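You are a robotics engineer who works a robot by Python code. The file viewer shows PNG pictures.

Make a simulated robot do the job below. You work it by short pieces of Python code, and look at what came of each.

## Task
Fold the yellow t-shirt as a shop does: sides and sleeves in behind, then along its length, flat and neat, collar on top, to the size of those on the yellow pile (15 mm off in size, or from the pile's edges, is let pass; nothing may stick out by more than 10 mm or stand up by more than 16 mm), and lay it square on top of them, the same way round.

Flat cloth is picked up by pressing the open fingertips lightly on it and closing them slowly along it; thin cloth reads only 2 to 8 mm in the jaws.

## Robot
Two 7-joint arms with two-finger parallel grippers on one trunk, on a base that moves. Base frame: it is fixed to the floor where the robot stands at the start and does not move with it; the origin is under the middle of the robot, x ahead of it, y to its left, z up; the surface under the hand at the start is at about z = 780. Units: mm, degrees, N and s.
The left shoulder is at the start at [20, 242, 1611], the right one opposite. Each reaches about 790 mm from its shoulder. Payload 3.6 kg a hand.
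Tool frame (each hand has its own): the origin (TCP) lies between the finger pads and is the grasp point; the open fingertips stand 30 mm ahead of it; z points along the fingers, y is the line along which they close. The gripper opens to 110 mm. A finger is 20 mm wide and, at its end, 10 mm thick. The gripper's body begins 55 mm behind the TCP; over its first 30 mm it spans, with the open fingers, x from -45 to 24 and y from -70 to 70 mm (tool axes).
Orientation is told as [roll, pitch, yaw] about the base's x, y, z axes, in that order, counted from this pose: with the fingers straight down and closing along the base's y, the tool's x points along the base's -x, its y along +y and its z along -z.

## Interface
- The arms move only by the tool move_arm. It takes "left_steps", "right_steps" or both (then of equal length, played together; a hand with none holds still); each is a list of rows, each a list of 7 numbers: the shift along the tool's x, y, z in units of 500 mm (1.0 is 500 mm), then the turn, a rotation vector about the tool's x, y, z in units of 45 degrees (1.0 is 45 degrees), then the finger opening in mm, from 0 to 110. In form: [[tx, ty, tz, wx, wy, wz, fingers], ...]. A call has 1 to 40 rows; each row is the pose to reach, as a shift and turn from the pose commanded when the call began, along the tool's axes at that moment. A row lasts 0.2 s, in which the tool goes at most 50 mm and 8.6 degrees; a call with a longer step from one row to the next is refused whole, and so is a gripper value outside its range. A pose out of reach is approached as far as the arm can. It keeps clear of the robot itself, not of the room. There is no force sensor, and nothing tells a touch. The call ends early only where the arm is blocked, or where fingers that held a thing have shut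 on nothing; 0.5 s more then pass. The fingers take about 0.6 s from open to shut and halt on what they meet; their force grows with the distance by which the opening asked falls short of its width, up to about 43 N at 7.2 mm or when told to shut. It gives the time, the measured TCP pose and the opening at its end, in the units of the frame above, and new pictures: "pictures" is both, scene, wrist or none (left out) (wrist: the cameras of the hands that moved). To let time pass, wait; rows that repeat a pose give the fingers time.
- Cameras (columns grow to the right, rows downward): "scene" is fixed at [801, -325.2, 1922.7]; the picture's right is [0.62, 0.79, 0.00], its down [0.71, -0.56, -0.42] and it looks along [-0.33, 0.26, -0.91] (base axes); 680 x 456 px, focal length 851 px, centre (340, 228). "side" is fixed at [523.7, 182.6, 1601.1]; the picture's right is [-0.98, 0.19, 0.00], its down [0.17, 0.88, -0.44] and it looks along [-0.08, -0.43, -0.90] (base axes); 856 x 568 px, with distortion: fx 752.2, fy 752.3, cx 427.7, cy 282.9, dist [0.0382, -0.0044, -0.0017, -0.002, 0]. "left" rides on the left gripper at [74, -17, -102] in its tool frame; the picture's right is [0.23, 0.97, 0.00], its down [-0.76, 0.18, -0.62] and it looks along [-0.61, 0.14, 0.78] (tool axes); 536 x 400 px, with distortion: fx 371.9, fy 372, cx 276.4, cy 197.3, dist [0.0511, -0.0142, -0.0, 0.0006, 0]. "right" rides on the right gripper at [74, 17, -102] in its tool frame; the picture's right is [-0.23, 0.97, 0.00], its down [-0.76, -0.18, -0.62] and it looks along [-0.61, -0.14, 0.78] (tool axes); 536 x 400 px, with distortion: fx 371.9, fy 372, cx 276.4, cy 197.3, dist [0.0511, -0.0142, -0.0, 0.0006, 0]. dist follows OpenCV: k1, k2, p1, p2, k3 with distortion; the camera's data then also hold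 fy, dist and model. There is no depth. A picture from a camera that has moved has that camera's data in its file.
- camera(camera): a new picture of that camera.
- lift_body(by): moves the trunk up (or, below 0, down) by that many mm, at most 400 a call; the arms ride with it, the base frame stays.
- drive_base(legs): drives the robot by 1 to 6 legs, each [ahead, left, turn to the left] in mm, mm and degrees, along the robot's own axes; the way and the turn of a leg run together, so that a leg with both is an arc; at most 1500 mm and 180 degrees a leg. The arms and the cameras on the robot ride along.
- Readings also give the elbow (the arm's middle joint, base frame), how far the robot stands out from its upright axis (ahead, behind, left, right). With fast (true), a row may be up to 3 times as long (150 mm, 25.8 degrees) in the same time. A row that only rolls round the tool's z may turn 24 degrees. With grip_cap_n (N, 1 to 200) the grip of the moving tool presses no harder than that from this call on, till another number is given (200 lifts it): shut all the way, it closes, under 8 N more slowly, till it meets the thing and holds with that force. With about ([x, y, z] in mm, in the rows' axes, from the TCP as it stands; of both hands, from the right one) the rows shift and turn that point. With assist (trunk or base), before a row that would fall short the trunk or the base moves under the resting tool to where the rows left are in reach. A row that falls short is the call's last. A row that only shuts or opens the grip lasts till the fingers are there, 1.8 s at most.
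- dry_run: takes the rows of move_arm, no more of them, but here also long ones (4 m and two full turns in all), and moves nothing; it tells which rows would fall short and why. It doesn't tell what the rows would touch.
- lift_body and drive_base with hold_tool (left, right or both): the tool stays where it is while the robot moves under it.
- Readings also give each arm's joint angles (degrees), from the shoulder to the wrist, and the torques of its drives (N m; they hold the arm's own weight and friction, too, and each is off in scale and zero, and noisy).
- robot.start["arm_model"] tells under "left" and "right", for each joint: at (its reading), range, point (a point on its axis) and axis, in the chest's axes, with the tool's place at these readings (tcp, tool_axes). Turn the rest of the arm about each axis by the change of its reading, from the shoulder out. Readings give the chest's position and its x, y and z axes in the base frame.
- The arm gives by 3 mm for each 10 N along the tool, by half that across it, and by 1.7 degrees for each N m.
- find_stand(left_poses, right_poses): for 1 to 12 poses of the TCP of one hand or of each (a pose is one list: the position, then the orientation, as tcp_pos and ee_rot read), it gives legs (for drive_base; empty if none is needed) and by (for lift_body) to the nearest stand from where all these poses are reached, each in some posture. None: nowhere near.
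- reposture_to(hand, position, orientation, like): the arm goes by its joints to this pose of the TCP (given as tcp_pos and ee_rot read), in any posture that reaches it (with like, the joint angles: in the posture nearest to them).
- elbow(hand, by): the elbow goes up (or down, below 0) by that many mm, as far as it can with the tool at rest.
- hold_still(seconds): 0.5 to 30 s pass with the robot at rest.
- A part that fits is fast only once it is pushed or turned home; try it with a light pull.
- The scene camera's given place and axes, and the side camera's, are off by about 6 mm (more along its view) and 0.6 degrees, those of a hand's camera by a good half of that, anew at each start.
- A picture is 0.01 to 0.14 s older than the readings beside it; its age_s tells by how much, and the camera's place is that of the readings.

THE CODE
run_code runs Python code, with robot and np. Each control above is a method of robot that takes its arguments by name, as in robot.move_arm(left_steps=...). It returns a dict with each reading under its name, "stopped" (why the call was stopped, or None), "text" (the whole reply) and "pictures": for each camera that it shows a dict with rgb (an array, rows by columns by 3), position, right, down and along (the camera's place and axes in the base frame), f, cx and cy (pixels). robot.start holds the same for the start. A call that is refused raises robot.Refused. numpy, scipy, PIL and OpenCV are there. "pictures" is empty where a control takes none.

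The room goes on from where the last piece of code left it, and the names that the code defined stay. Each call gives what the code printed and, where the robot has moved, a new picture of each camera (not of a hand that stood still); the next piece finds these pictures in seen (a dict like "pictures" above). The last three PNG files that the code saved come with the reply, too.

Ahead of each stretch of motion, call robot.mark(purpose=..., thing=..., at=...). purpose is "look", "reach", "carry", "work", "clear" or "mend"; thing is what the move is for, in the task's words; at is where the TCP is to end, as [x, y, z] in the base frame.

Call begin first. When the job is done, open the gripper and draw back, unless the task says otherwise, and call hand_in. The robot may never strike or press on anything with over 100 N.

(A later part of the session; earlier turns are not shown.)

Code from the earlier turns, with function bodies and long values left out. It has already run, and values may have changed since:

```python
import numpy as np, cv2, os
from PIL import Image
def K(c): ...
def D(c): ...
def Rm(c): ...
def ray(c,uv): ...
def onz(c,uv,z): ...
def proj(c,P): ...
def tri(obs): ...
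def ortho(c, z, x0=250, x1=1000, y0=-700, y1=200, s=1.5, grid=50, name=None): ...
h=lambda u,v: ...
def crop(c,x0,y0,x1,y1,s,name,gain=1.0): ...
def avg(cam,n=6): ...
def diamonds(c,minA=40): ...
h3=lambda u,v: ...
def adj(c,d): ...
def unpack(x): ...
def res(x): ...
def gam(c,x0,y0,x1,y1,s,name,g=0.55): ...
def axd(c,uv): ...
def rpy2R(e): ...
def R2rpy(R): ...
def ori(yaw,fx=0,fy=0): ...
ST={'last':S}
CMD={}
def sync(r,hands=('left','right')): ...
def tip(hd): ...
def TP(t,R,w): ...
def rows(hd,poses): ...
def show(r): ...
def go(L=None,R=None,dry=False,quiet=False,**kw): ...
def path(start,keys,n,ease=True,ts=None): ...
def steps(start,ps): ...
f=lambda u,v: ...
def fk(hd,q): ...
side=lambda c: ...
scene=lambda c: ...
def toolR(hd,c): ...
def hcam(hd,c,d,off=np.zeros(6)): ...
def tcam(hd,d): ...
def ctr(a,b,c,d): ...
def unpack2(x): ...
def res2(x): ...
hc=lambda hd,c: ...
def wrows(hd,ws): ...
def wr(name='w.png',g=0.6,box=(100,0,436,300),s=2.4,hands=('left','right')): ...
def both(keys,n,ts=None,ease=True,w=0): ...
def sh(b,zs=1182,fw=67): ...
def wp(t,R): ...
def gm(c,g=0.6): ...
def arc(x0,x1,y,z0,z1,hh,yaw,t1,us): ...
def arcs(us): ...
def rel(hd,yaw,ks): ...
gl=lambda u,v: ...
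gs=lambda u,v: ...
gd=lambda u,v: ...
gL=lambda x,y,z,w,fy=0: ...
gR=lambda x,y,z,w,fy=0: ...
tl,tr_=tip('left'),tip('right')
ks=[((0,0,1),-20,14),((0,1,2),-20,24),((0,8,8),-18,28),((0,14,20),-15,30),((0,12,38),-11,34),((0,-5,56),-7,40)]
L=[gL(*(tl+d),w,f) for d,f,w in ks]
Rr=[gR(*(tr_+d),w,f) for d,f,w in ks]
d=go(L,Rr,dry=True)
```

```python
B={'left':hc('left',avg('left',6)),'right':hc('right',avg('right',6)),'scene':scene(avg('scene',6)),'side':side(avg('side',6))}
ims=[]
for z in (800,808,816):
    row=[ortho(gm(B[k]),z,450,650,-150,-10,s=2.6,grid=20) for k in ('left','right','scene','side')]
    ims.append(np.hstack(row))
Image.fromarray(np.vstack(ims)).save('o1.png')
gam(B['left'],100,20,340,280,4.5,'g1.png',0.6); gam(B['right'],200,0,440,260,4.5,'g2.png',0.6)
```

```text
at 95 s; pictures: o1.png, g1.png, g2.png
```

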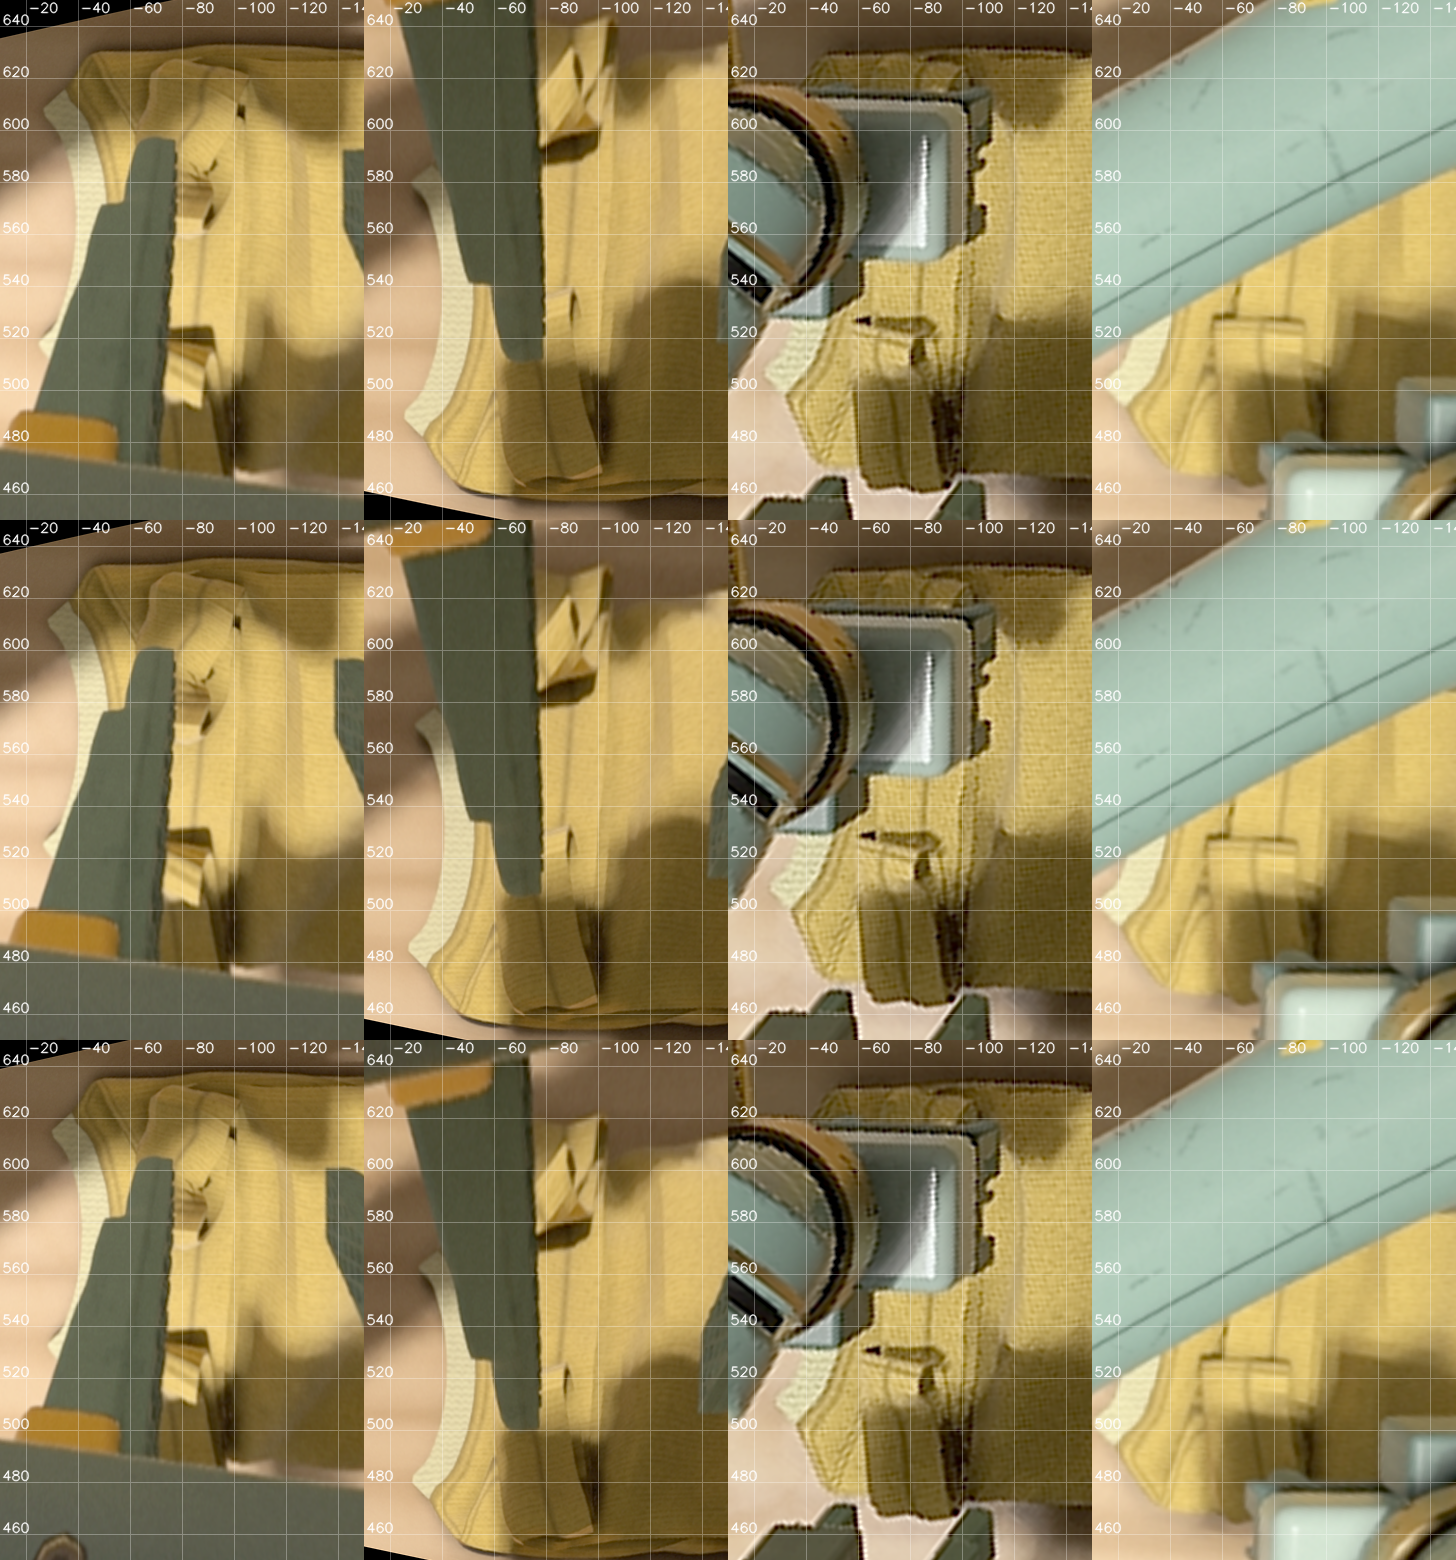

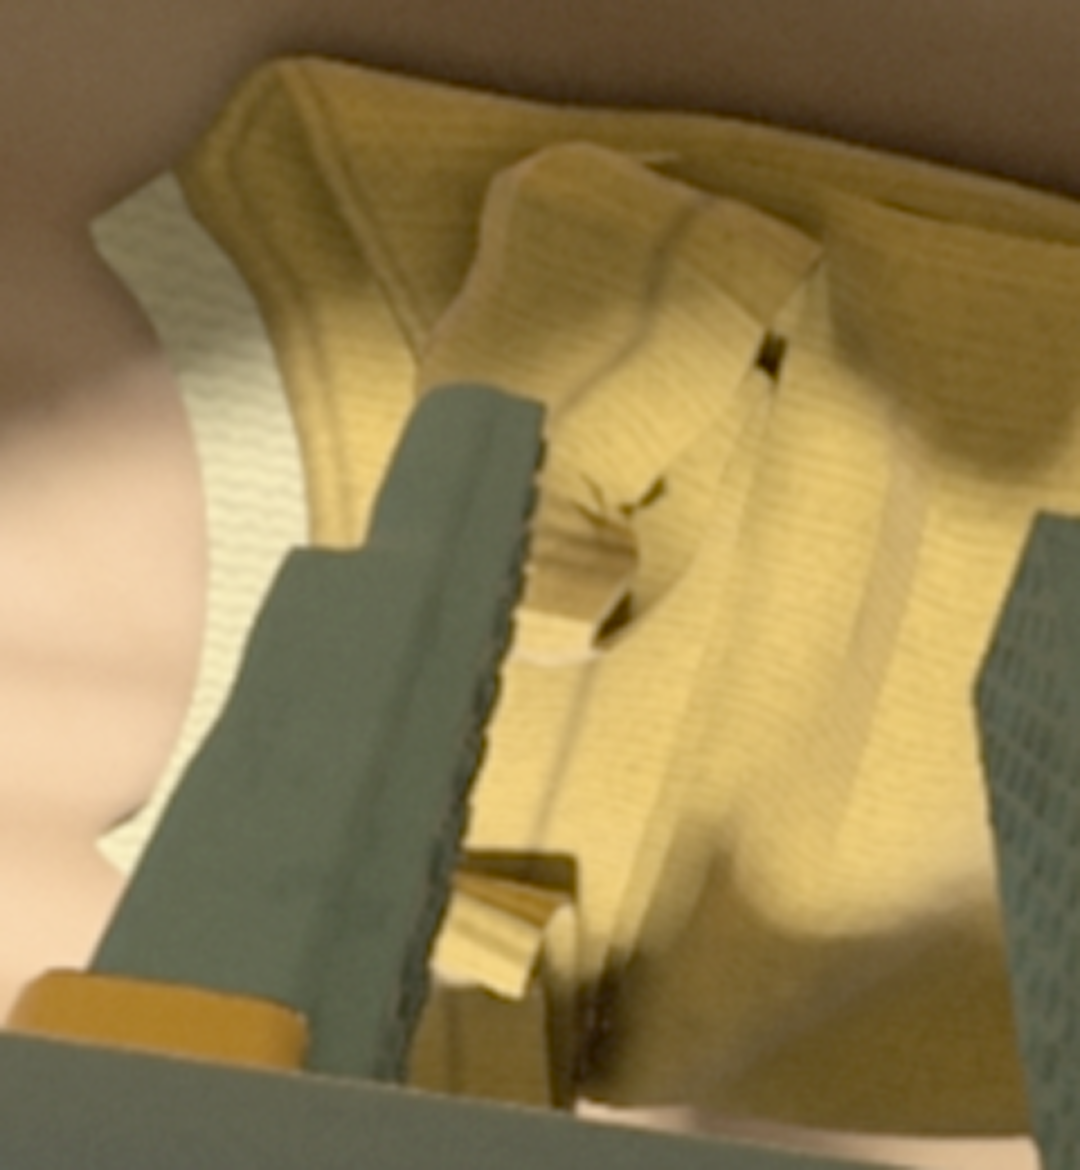

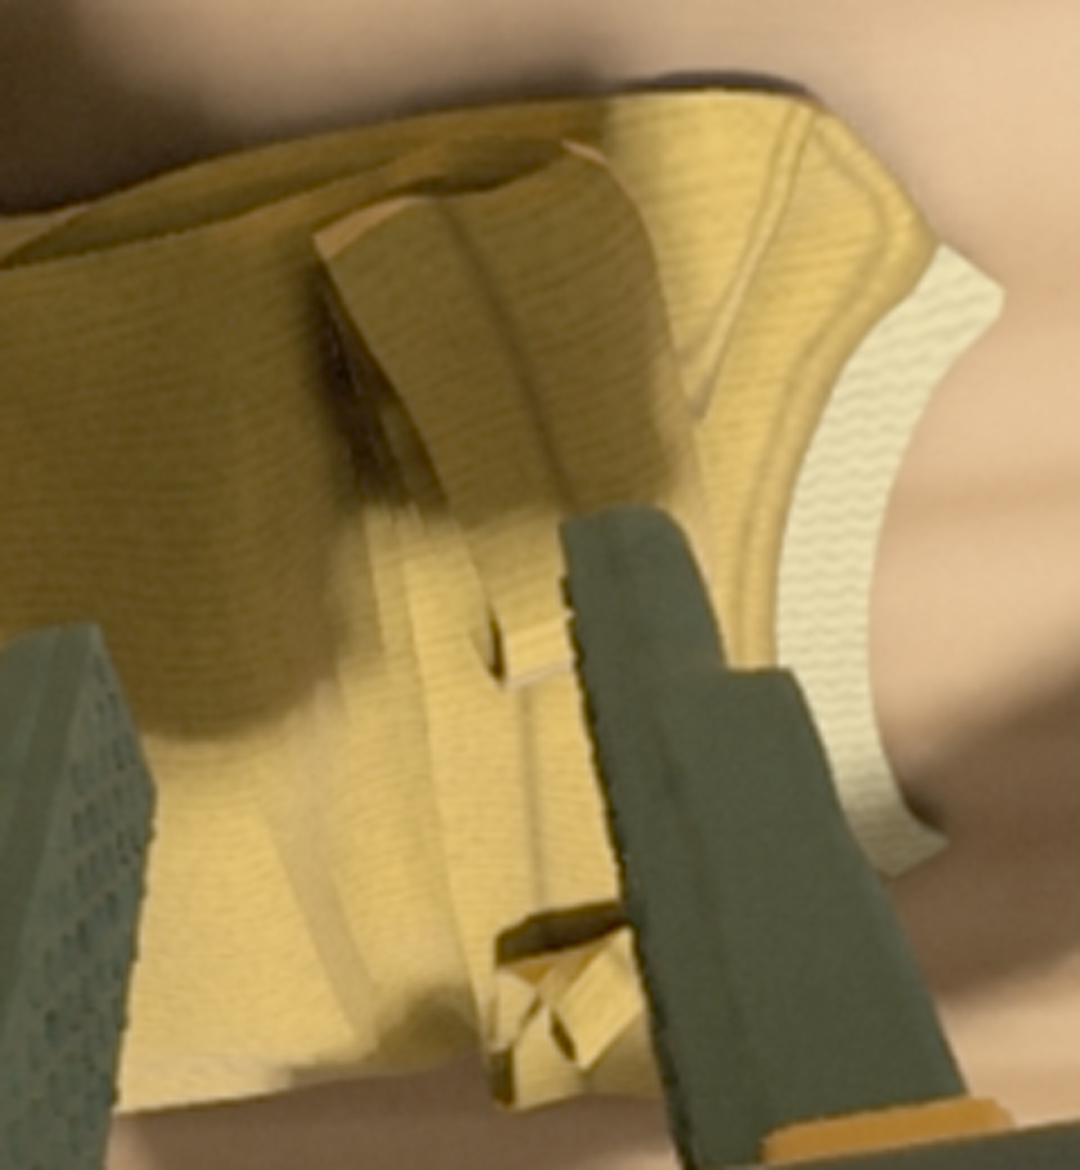

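```python
robot.mark(purpose='mend',thing='yellow t-shirt: smooth the turned-back hem flat',at=[610,-90,826])
ph=8; ax=np.array([0,np.cos(np.radians(ph)),np.sin(np.radians(ph))])
tL=np.array([610,-120,792.]); tR=np.array([486,-120,795.])
La=path(CMD['left'],[gL(612,-119,825,12,5),gL(*tL,10,ph)],6,ts=[0,3.3,6]); Ra=path(CMD['right'],[gR(484,-119,828,12,5),gR(*tR,10,ph)],6,ts=[0,3.3,6])
Lb=[gL(*(tL+ax*(w-10)/2),w,ph) for w in range(18,83,8)]; Rb=[gR(*(tR+ax*(w-10)/2),w,ph) for w in range(18,83,8)]
print(steps(CMD['left'],La),steps(CMD['right'],Ra)); d=go(La+Lb,Ra+Rb,dry=True)
if 'every row' in d['text']:
    r=go(La,Ra); wr(box=(60,0,476,300),s=2,g=0.55,name='w0.png')
    if max(r[h+'_tcp_pos'][2]-CMD[h][0][2] for h in ('left','right'))<3:
        r=go(Lb,Rb); wr(box=(0,0,536,300),s=1.6,g=0.55)
        c=scene(avg('scene',3)); ortho(c,795,440,680,-300,40,s=4,grid=20,name='o3.png')
```

```text
(np.float64(17.7), np.float64(4.4)) (np.float64(18.3), np.float64(4.4))
DRY every row is in reach
t 96.7 stopped None base [109.0, -128.2, -9.2] chest [164.0, -138.9, 1184.9] out [590.0, 320.0, 350.0, 310.0]
left tip [ 608.9 -120.2  792.2] err [-0.9 -0.2  0.2] [-0.   0.3  0.1] w 8.5 elbow [462.1, 96.1, 981.0] 
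   q [55.4, 11.4, -58.1, 82.0, 92.7, -136.9, -65.9] tau [12.13, -0.65, 4.34, 3.37, 0.09, -0.13, -0.03]
right tip [ 483.5 -120.3  796.1] err [-2.3 -0.2  1.1] [-0.1  0.3  0.4] w 10.0 elbow [384.0, -430.1, 985.9] 
   q [59.2, 7.3, -82.9, 102.5, 80.7, -109.0, 114.6] tau [12.25, -2.96, 6.52, 3.81, 0.11, 0.02, 0.09]
t 99.6 stopped None base [109.0, -128.2, -9.2] chest [164.4, -138.8, 1184.9] out [580.0, 320.0, 390.0, 300.0]
left tip [609.1 -84.6 797.4] err [-0.8 -0.1  0.4] [-0.4  0.2  0.2] w 81.8 elbow [459.9, 132.1, 980.9] 
   q [54.3, 17.8, -57.2, 88.3, 95.7, -137.6, -65.7] tau [11.98, 0.75, 4.37, 3.2, -0.17, -0.35, -0.09]
right tip [483.3 -84.9 801.2] err [-2.4 -0.5  1.3] [-0.2  0.5  0.4] w 82.2 elbow [392.0, -396.0, 990.0] 
   q [60.0, 0.9, -83.5, 97.5, 81.2, -109.9, 116.5] tau [11.91, -3.44, 6.42, 4.05, 0.01, 0.11, 0.02]
at 100 s; pictures: scene, right, left, side, w0.png, w.png, o3.png
```

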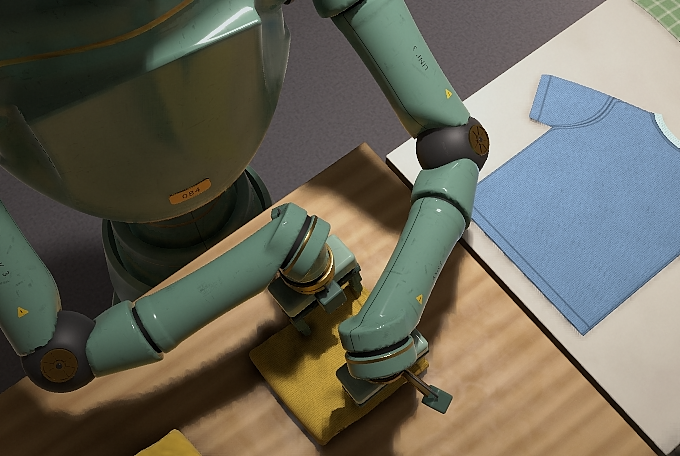

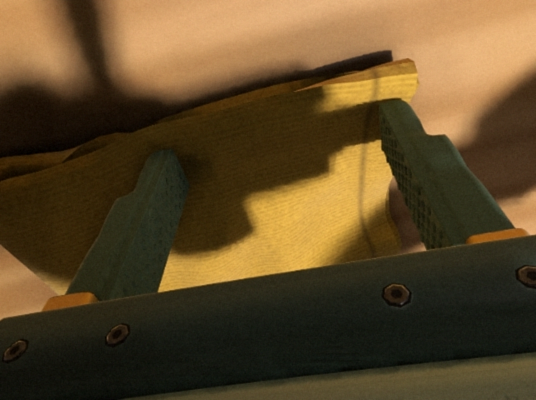

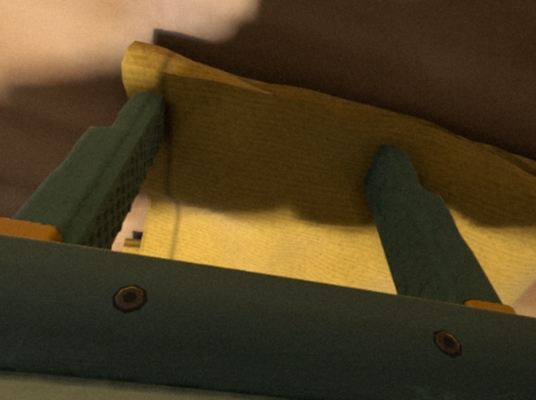

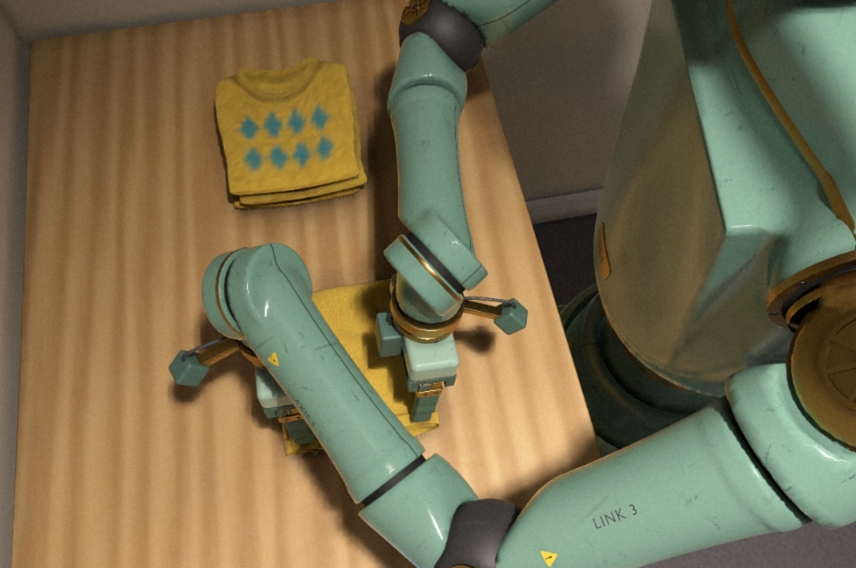

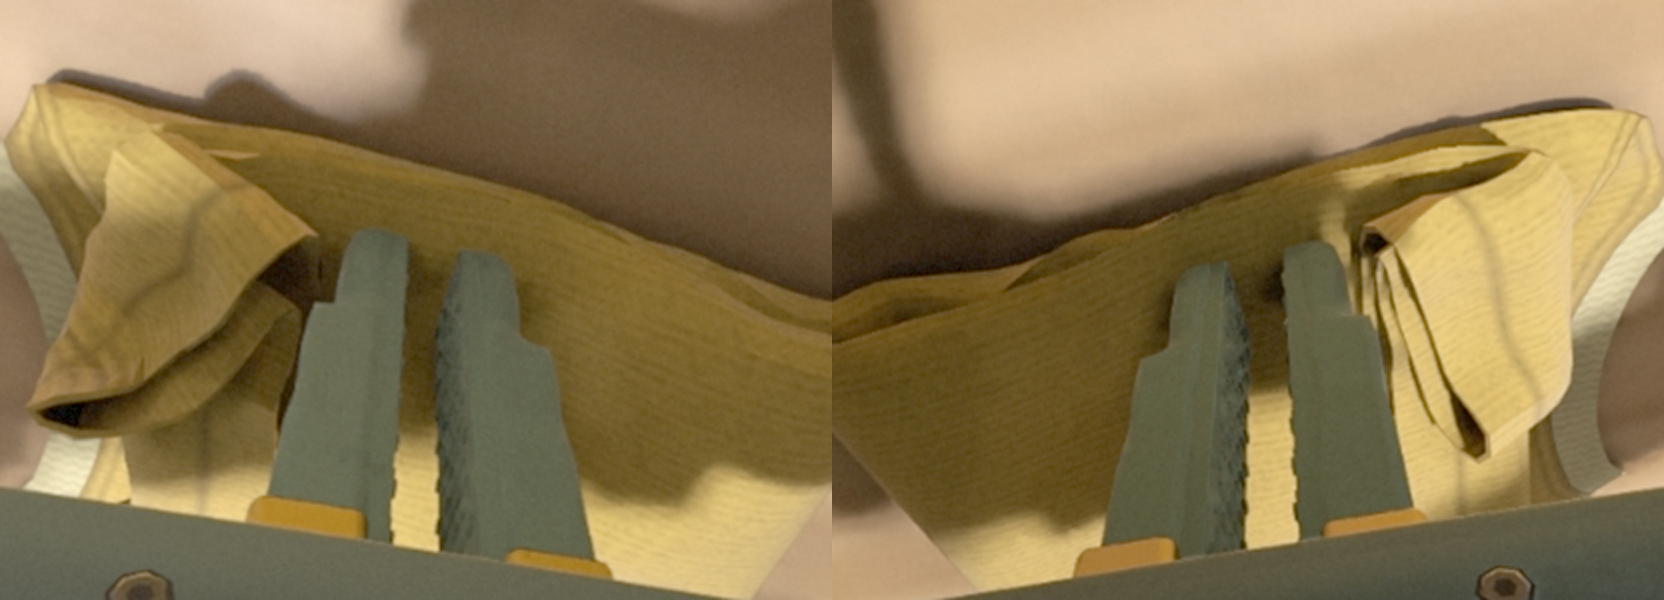

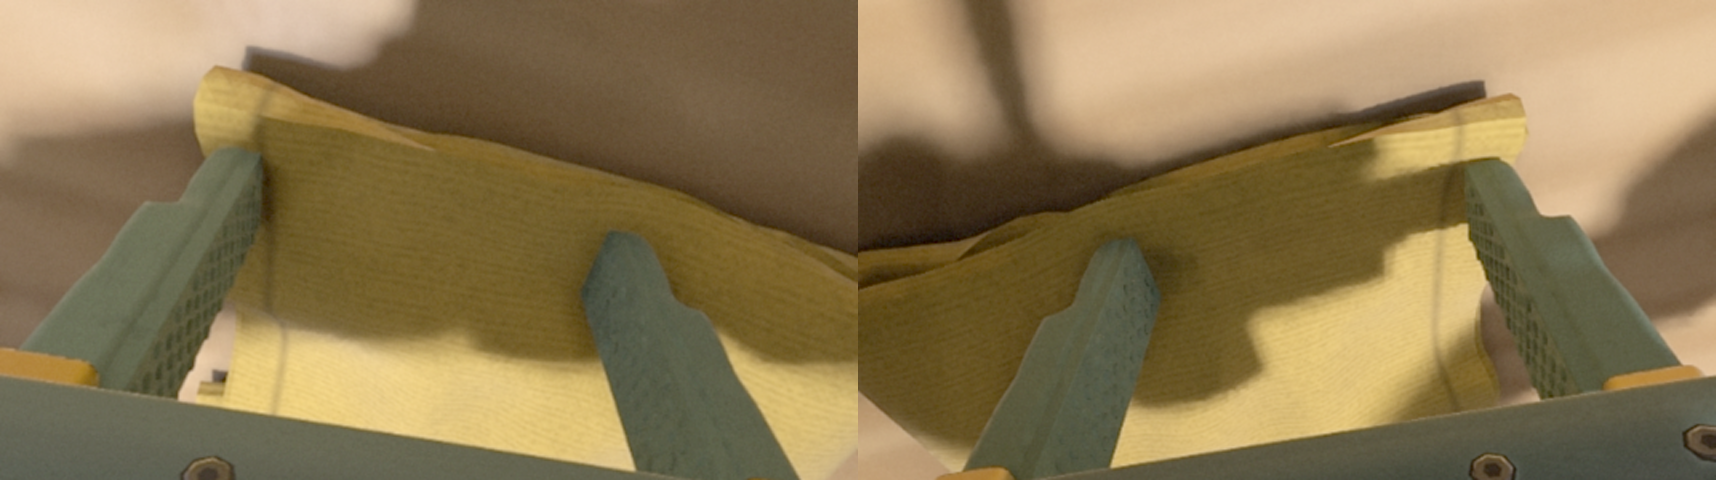

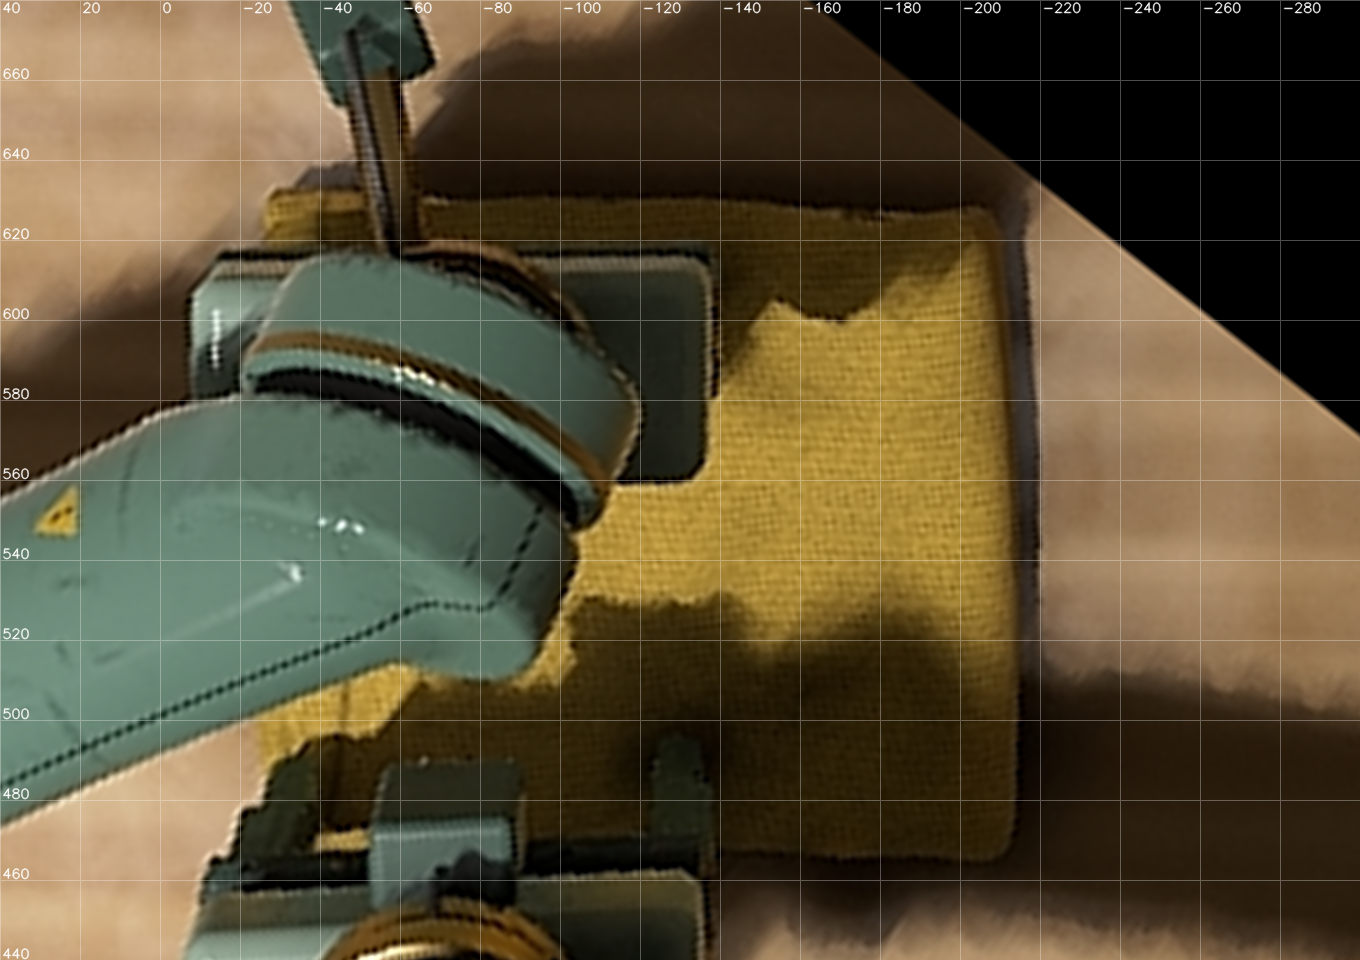

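```python
robot.mark(purpose='reach',thing='folded yellow t-shirt, its folded end',at=[615,-207,820])
La=path(CMD['left'],[gL(610,-90,822,78,9),gL(613,-150,846,60,13),gL(616,-207,845,44,18)],9); Ra=path(CMD['right'],[gR(486,-90,825,78,9),gR(483,-150,849,60,13),gR(481,-207,848,44,18)],9)
print(steps(CMD['left'],La),steps(CMD['right'],Ra)); d=go(La,Ra,dry=True)
if 'every row' not in d['text']:
    La=path(CMD['left'],[gL(610,-90,822,78,9),gL(613,-150,846,60,11),gL(616,-205,845,44,14)],9); Ra=path(CMD['right'],[gR(486,-90,825,78,9),gR(483,-150,849,60,11),gR(481,-205,848,44,14)],9); d=go(La,Ra,dry=True)
if 'every row' in d['text']:
    r=go(La,Ra)
    r=robot.drive_base(legs=[[19,-27,-22]],hold_tool='both'); show(r); ST['last']=r
    if 'reach' in r['text'] or r['stopped']: print(r['text'])
    wr(box=(0,0,536,300),s=1.6,g=0.55)
    c=scene(avg('scene',3)); ortho(c,795,440,680,-300,40,s=4,grid=20,name='o3.png')
    c=side(avg('side',3)); ortho(c,795,440,680,-300,40,s=4,grid=20,name='o2.png')
```

```text
(np.float64(24.5), np.float64(1.5)) (np.float64(24.5), np.float64(1.5))
DRY every row is in reach
t 102.1 stopped None base [109.0, -128.2, -9.2] chest [164.7, -139.1, 1183.8] out [610.0, 320.0, 300.0, 430.0]
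left tip [ 615.4 -206.8  844.5] err [-0.6  0.3 -0.5] [-0.1  0.1  0. ] w 43.8 elbow [485.0, -15.0, 1053.0] 
   q [72.0, -7.7, -70.1, 57.0, 104.0, -142.3, -57.7] tau [14.52, -2.24, 4.13, 3.06, -0.11, -0.16, -0.05]
right tip [ 480.  -207.5  848.4] err [-0.9 -0.6  0.4] [0.1 0.2 0.3] w 43.5 elbow [344.1, -538.1, 997.9] 
   q [57.0, 28.4, -70.9, 121.1, 86.9, -102.8, 104.5] tau [12.87, -1.43, 6.24, 3.58, 0.11, 0.03, 0.1]
t 106.1 stopped None base [120.1, -161.6, -31.3] chest [165.3, -189.0, 1185.5] out [550.0, 310.0, 470.0, 300.0]
left tip [ 614.9 -204.5  844.5] err [-1.   2.5 -0.5] [-0.   0.1  0.2] w 43.8 elbow [592.9, 15.9, 1058.1] 
   q [69.6, 34.8, -74.5, 98.3, 121.8, -141.1, -33.9] tau [14.07, 1.15, 6.44, 1.39, -0.03, -0.11, -0.07]
right tip [ 479.3 -205.1  848.8] err [-1.4  1.8  0.9] [-0.   0.5  0.6] w 43.5 elbow [289.2, -505.0, 997.0] 
   q [60.7, -1.1, -78.1, 98.9, 88.5, -104.2, 92.2] tau [13.23, -4.89, 6.79, 4.16, 0.28, 0.1, 0.13]
at 106 s; pictures: scene, right, left, side, w.png, o3.png, o2.png
```

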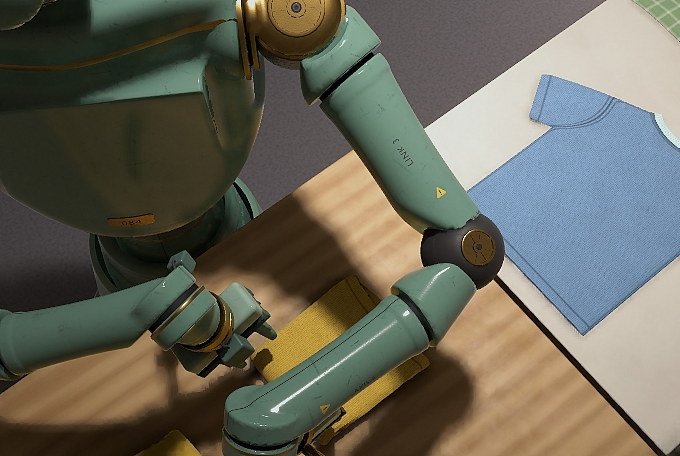

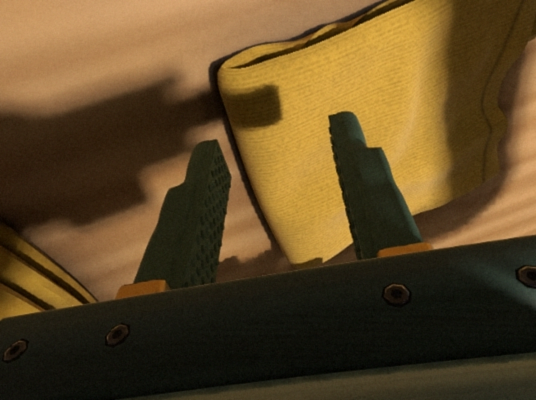

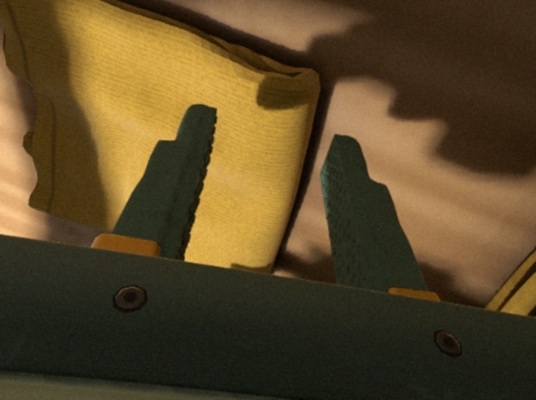

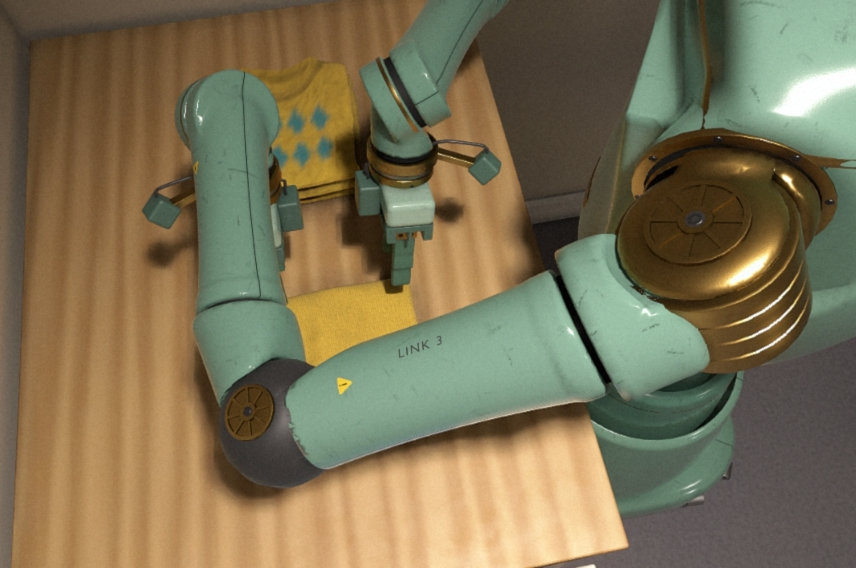

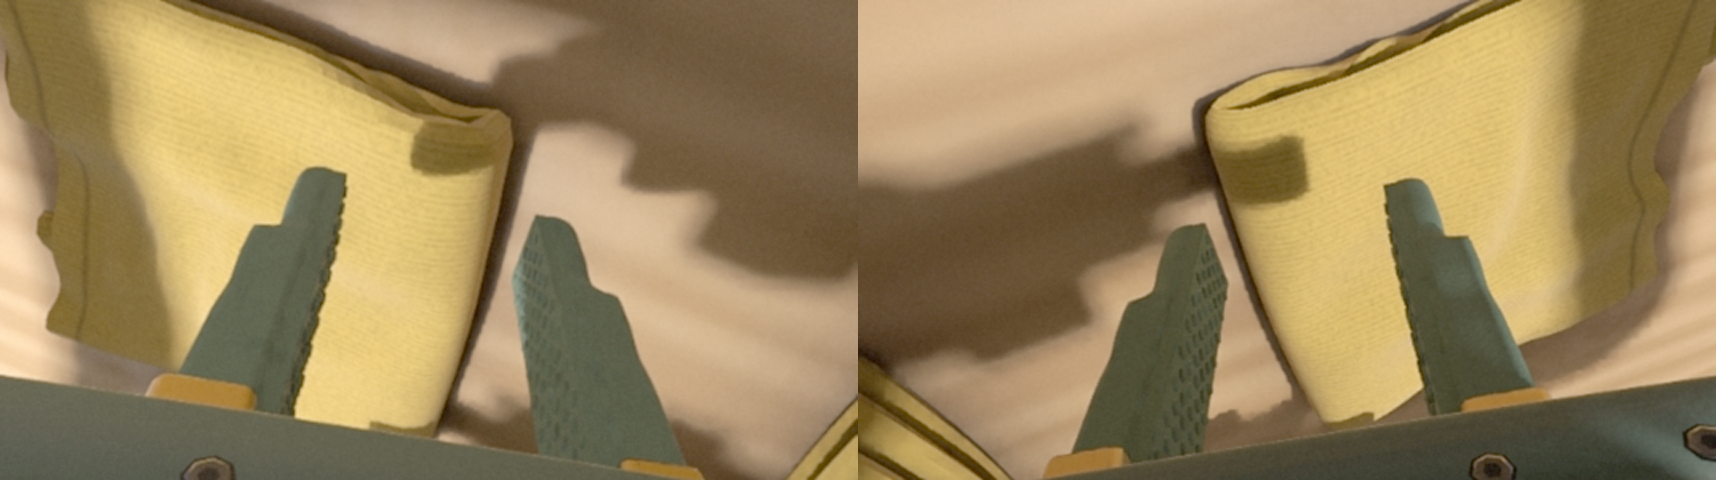

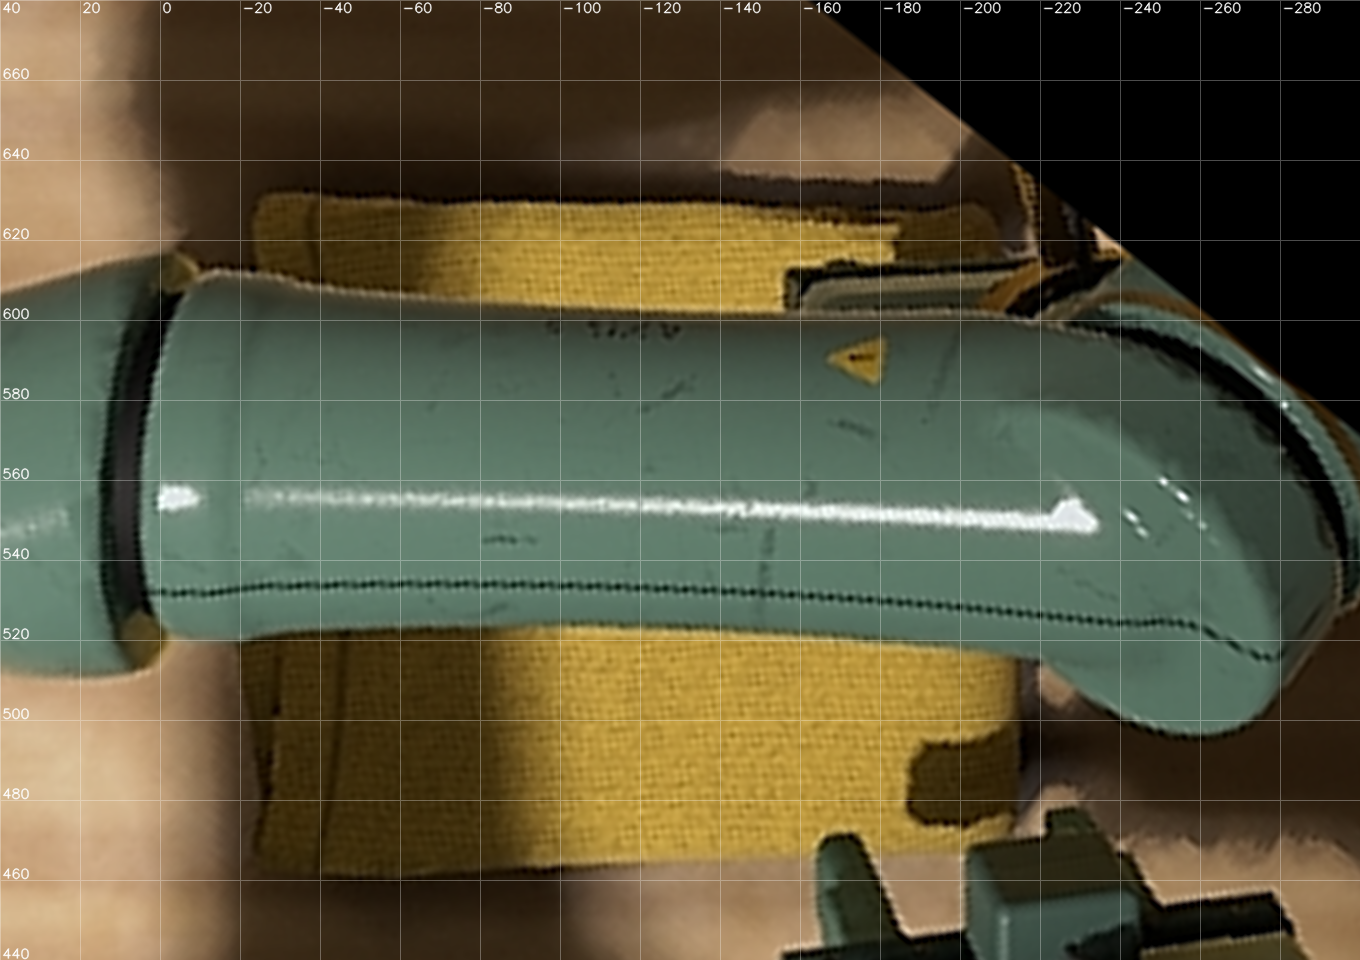

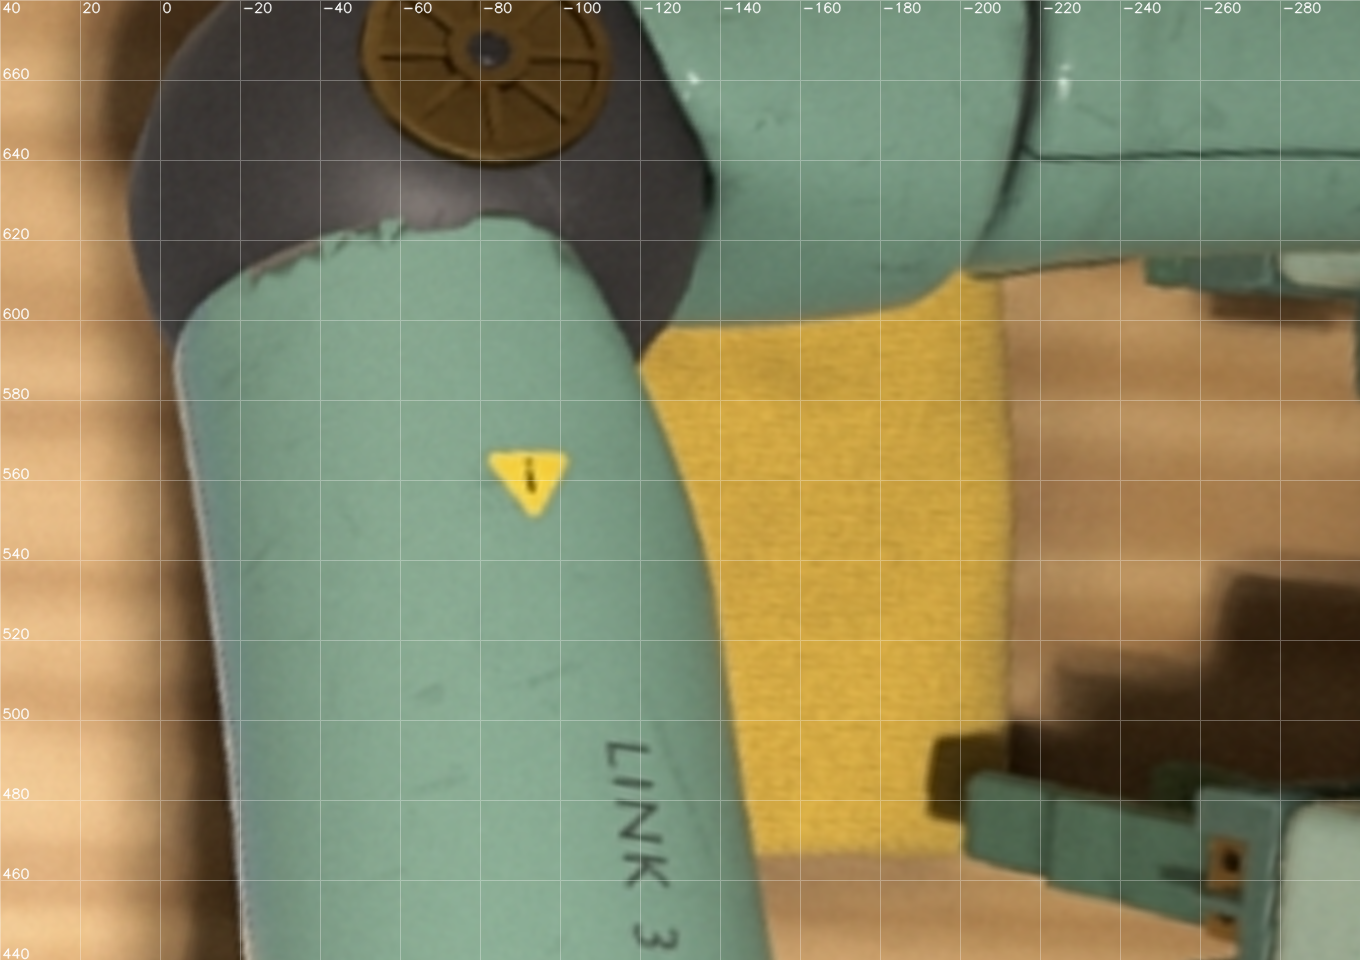

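```python
CMD['left'][0]=CMD['left'][0]+[-0.3,2.2,0]; CMD['right'][0]=CMD['right'][0]+[-0.5,2.2,0]
cl=gm(hc('left',avg('left',3))); cr=gm(hc('right',avg('right',3)))
a=ortho(cl,790,450,650,-250,-130,s=5,grid=10); b=ortho(cr,790,450,650,-250,-130,s=5,grid=10)
Image.fromarray(np.hstack([a,b])).save('o1.png')
ks=[(0,-196,792,20),(0,-203,788,20),(0,-185,860,5),(0,-170,950,-5),(5,-200,1020,-15),(15,-330,1060,-30),(30,-480,1070,-38),(33,-570,1060,-40),(33,-540,1025,-40),(33,-460,975,-40),(33,-390,905,-40),(33,-352,862,-40)]
Lb=[gL(616+dx,y,z,0,f) for dx,y,z,f in ks]; Rb=[gR(481+dx,y,z+4,0,f) for dx,y,z,f in ks]
d=go(Lb,Rb,dry=True)
```

```text
DRY every row is in reach
at 106 s; pictures: scene, side, o1.png
```

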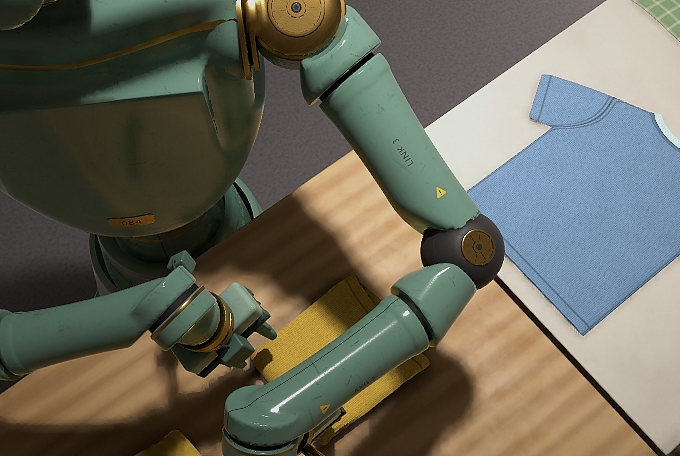

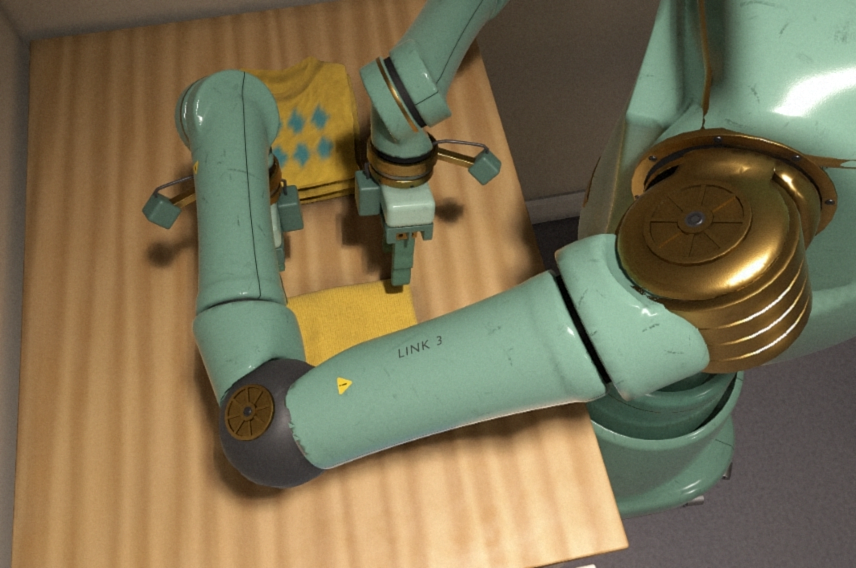

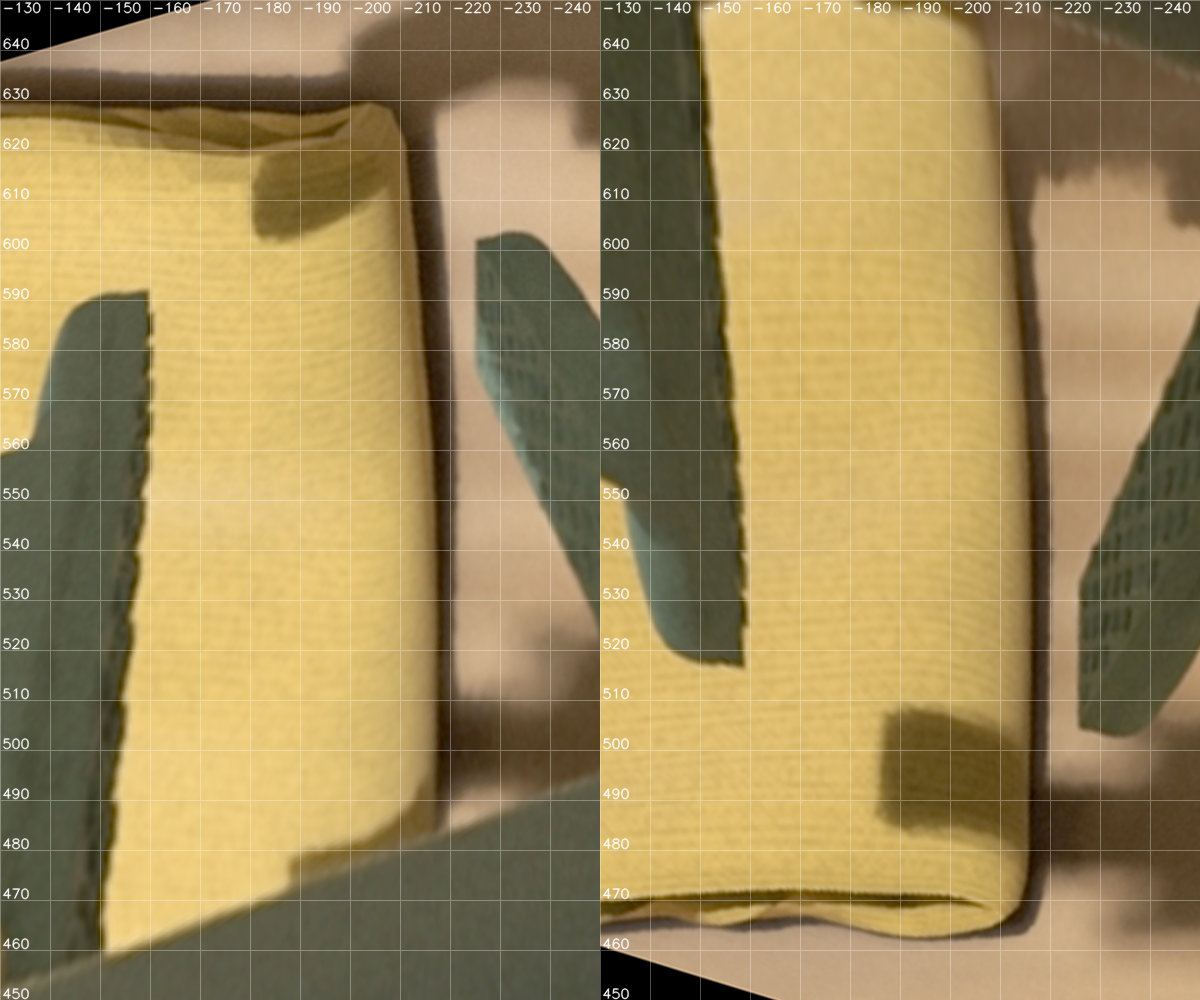

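```python
L=path(CMD['left'],[gL(616,-199,812,44,20),gL(616,-194.5,792,44,20)],6,ts=[0,3,6]); Rr=path(CMD['right'],[gR(480.5,-203,815,44,20),gR(480.5,-198.5,795,44,20)],6,ts=[0,3,6])
r=go(L,Rr); wr(box=(120,20,420,280),s=2.7,g=0.55,name='w0.png')
if max(r[h+'_tcp_pos'][2]-CMD[h][0][2] for h in ('left','right'))<3.5:
    ws=[39,34,29,24,19,14,8,0]; us=np.minimum((44-np.array(ws))/36,1)
    L=[gL(616,-194.5-7*u,792-3.5*u,w,20) for u,w in zip(us,ws)]; Rr=[gR(480.5,-198.5-7*u,795-3.5*u,w,20) for u,w in zip(us,ws)]
    r=go(L,Rr); wr(box=(120,20,420,280),s=2.7,g=0.55)
```

```text
t 107.8 stopped None base [120.1, -161.6, -31.3] chest [165.3, -189.1, 1185.5] out [550.0, 310.0, 460.0, 300.0]
left tip [ 615.1 -194.2  791.8] err [-0.8  0.5 -0.2] [-0.3  0.1  0.2] w 43.8 elbow [577.0, 17.2, 1025.1] 
   q [61.9, 33.1, -72.5, 93.6, 111.1, -137.4, -40.6] tau [12.6, 1.42, 6.37, 2.01, -0.12, -0.09, -0.07]
right tip [ 479.2 -199.2  795.6] err [-1.  -0.7  0.6] [-0.   0.4  0.4] w 43.5 elbow [267.2, -496.1, 968.0] 
   q [54.0, -0.5, -79.3, 93.6, 79.9, -95.8, 83.1] tau [11.9, -4.94, 6.04, 5.04, 0.3, 0.22, 0.09]
t 114.6 stopped None base [120.1, -161.6, -31.3] chest [164.4, -188.8, 1185.4] out [550.0, 310.0, 450.0, 300.0]
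left tip [ 614.8 -201.3  789.8] err [-1.2  0.2  1.3] [0.1 0.  0.2] w 9.0 elbow [575.9, 8.1, 1024.0] 
   q [62.3, 31.5, -72.9, 91.7, 110.9, -137.6, -40.6] tau [11.74, 0.97, 5.39, 2.08, -0.21, 0.18, -0.07]
right tip [ 478.6 -205.7  793.3] err [-1.6 -0.4  1.8] [0.3 0.5 0.4] w 8.5 elbow [264.0, -501.1, 966.9] 
   q [53.8, 0.6, -78.9, 93.9, 80.1, -95.1, 81.9] tau [11.56, -4.04, 5.16, 3.54, 0.07, -0.19, 0.1]
at 115 s; pictures: scene, right, left, side, w0.png, w.png
```

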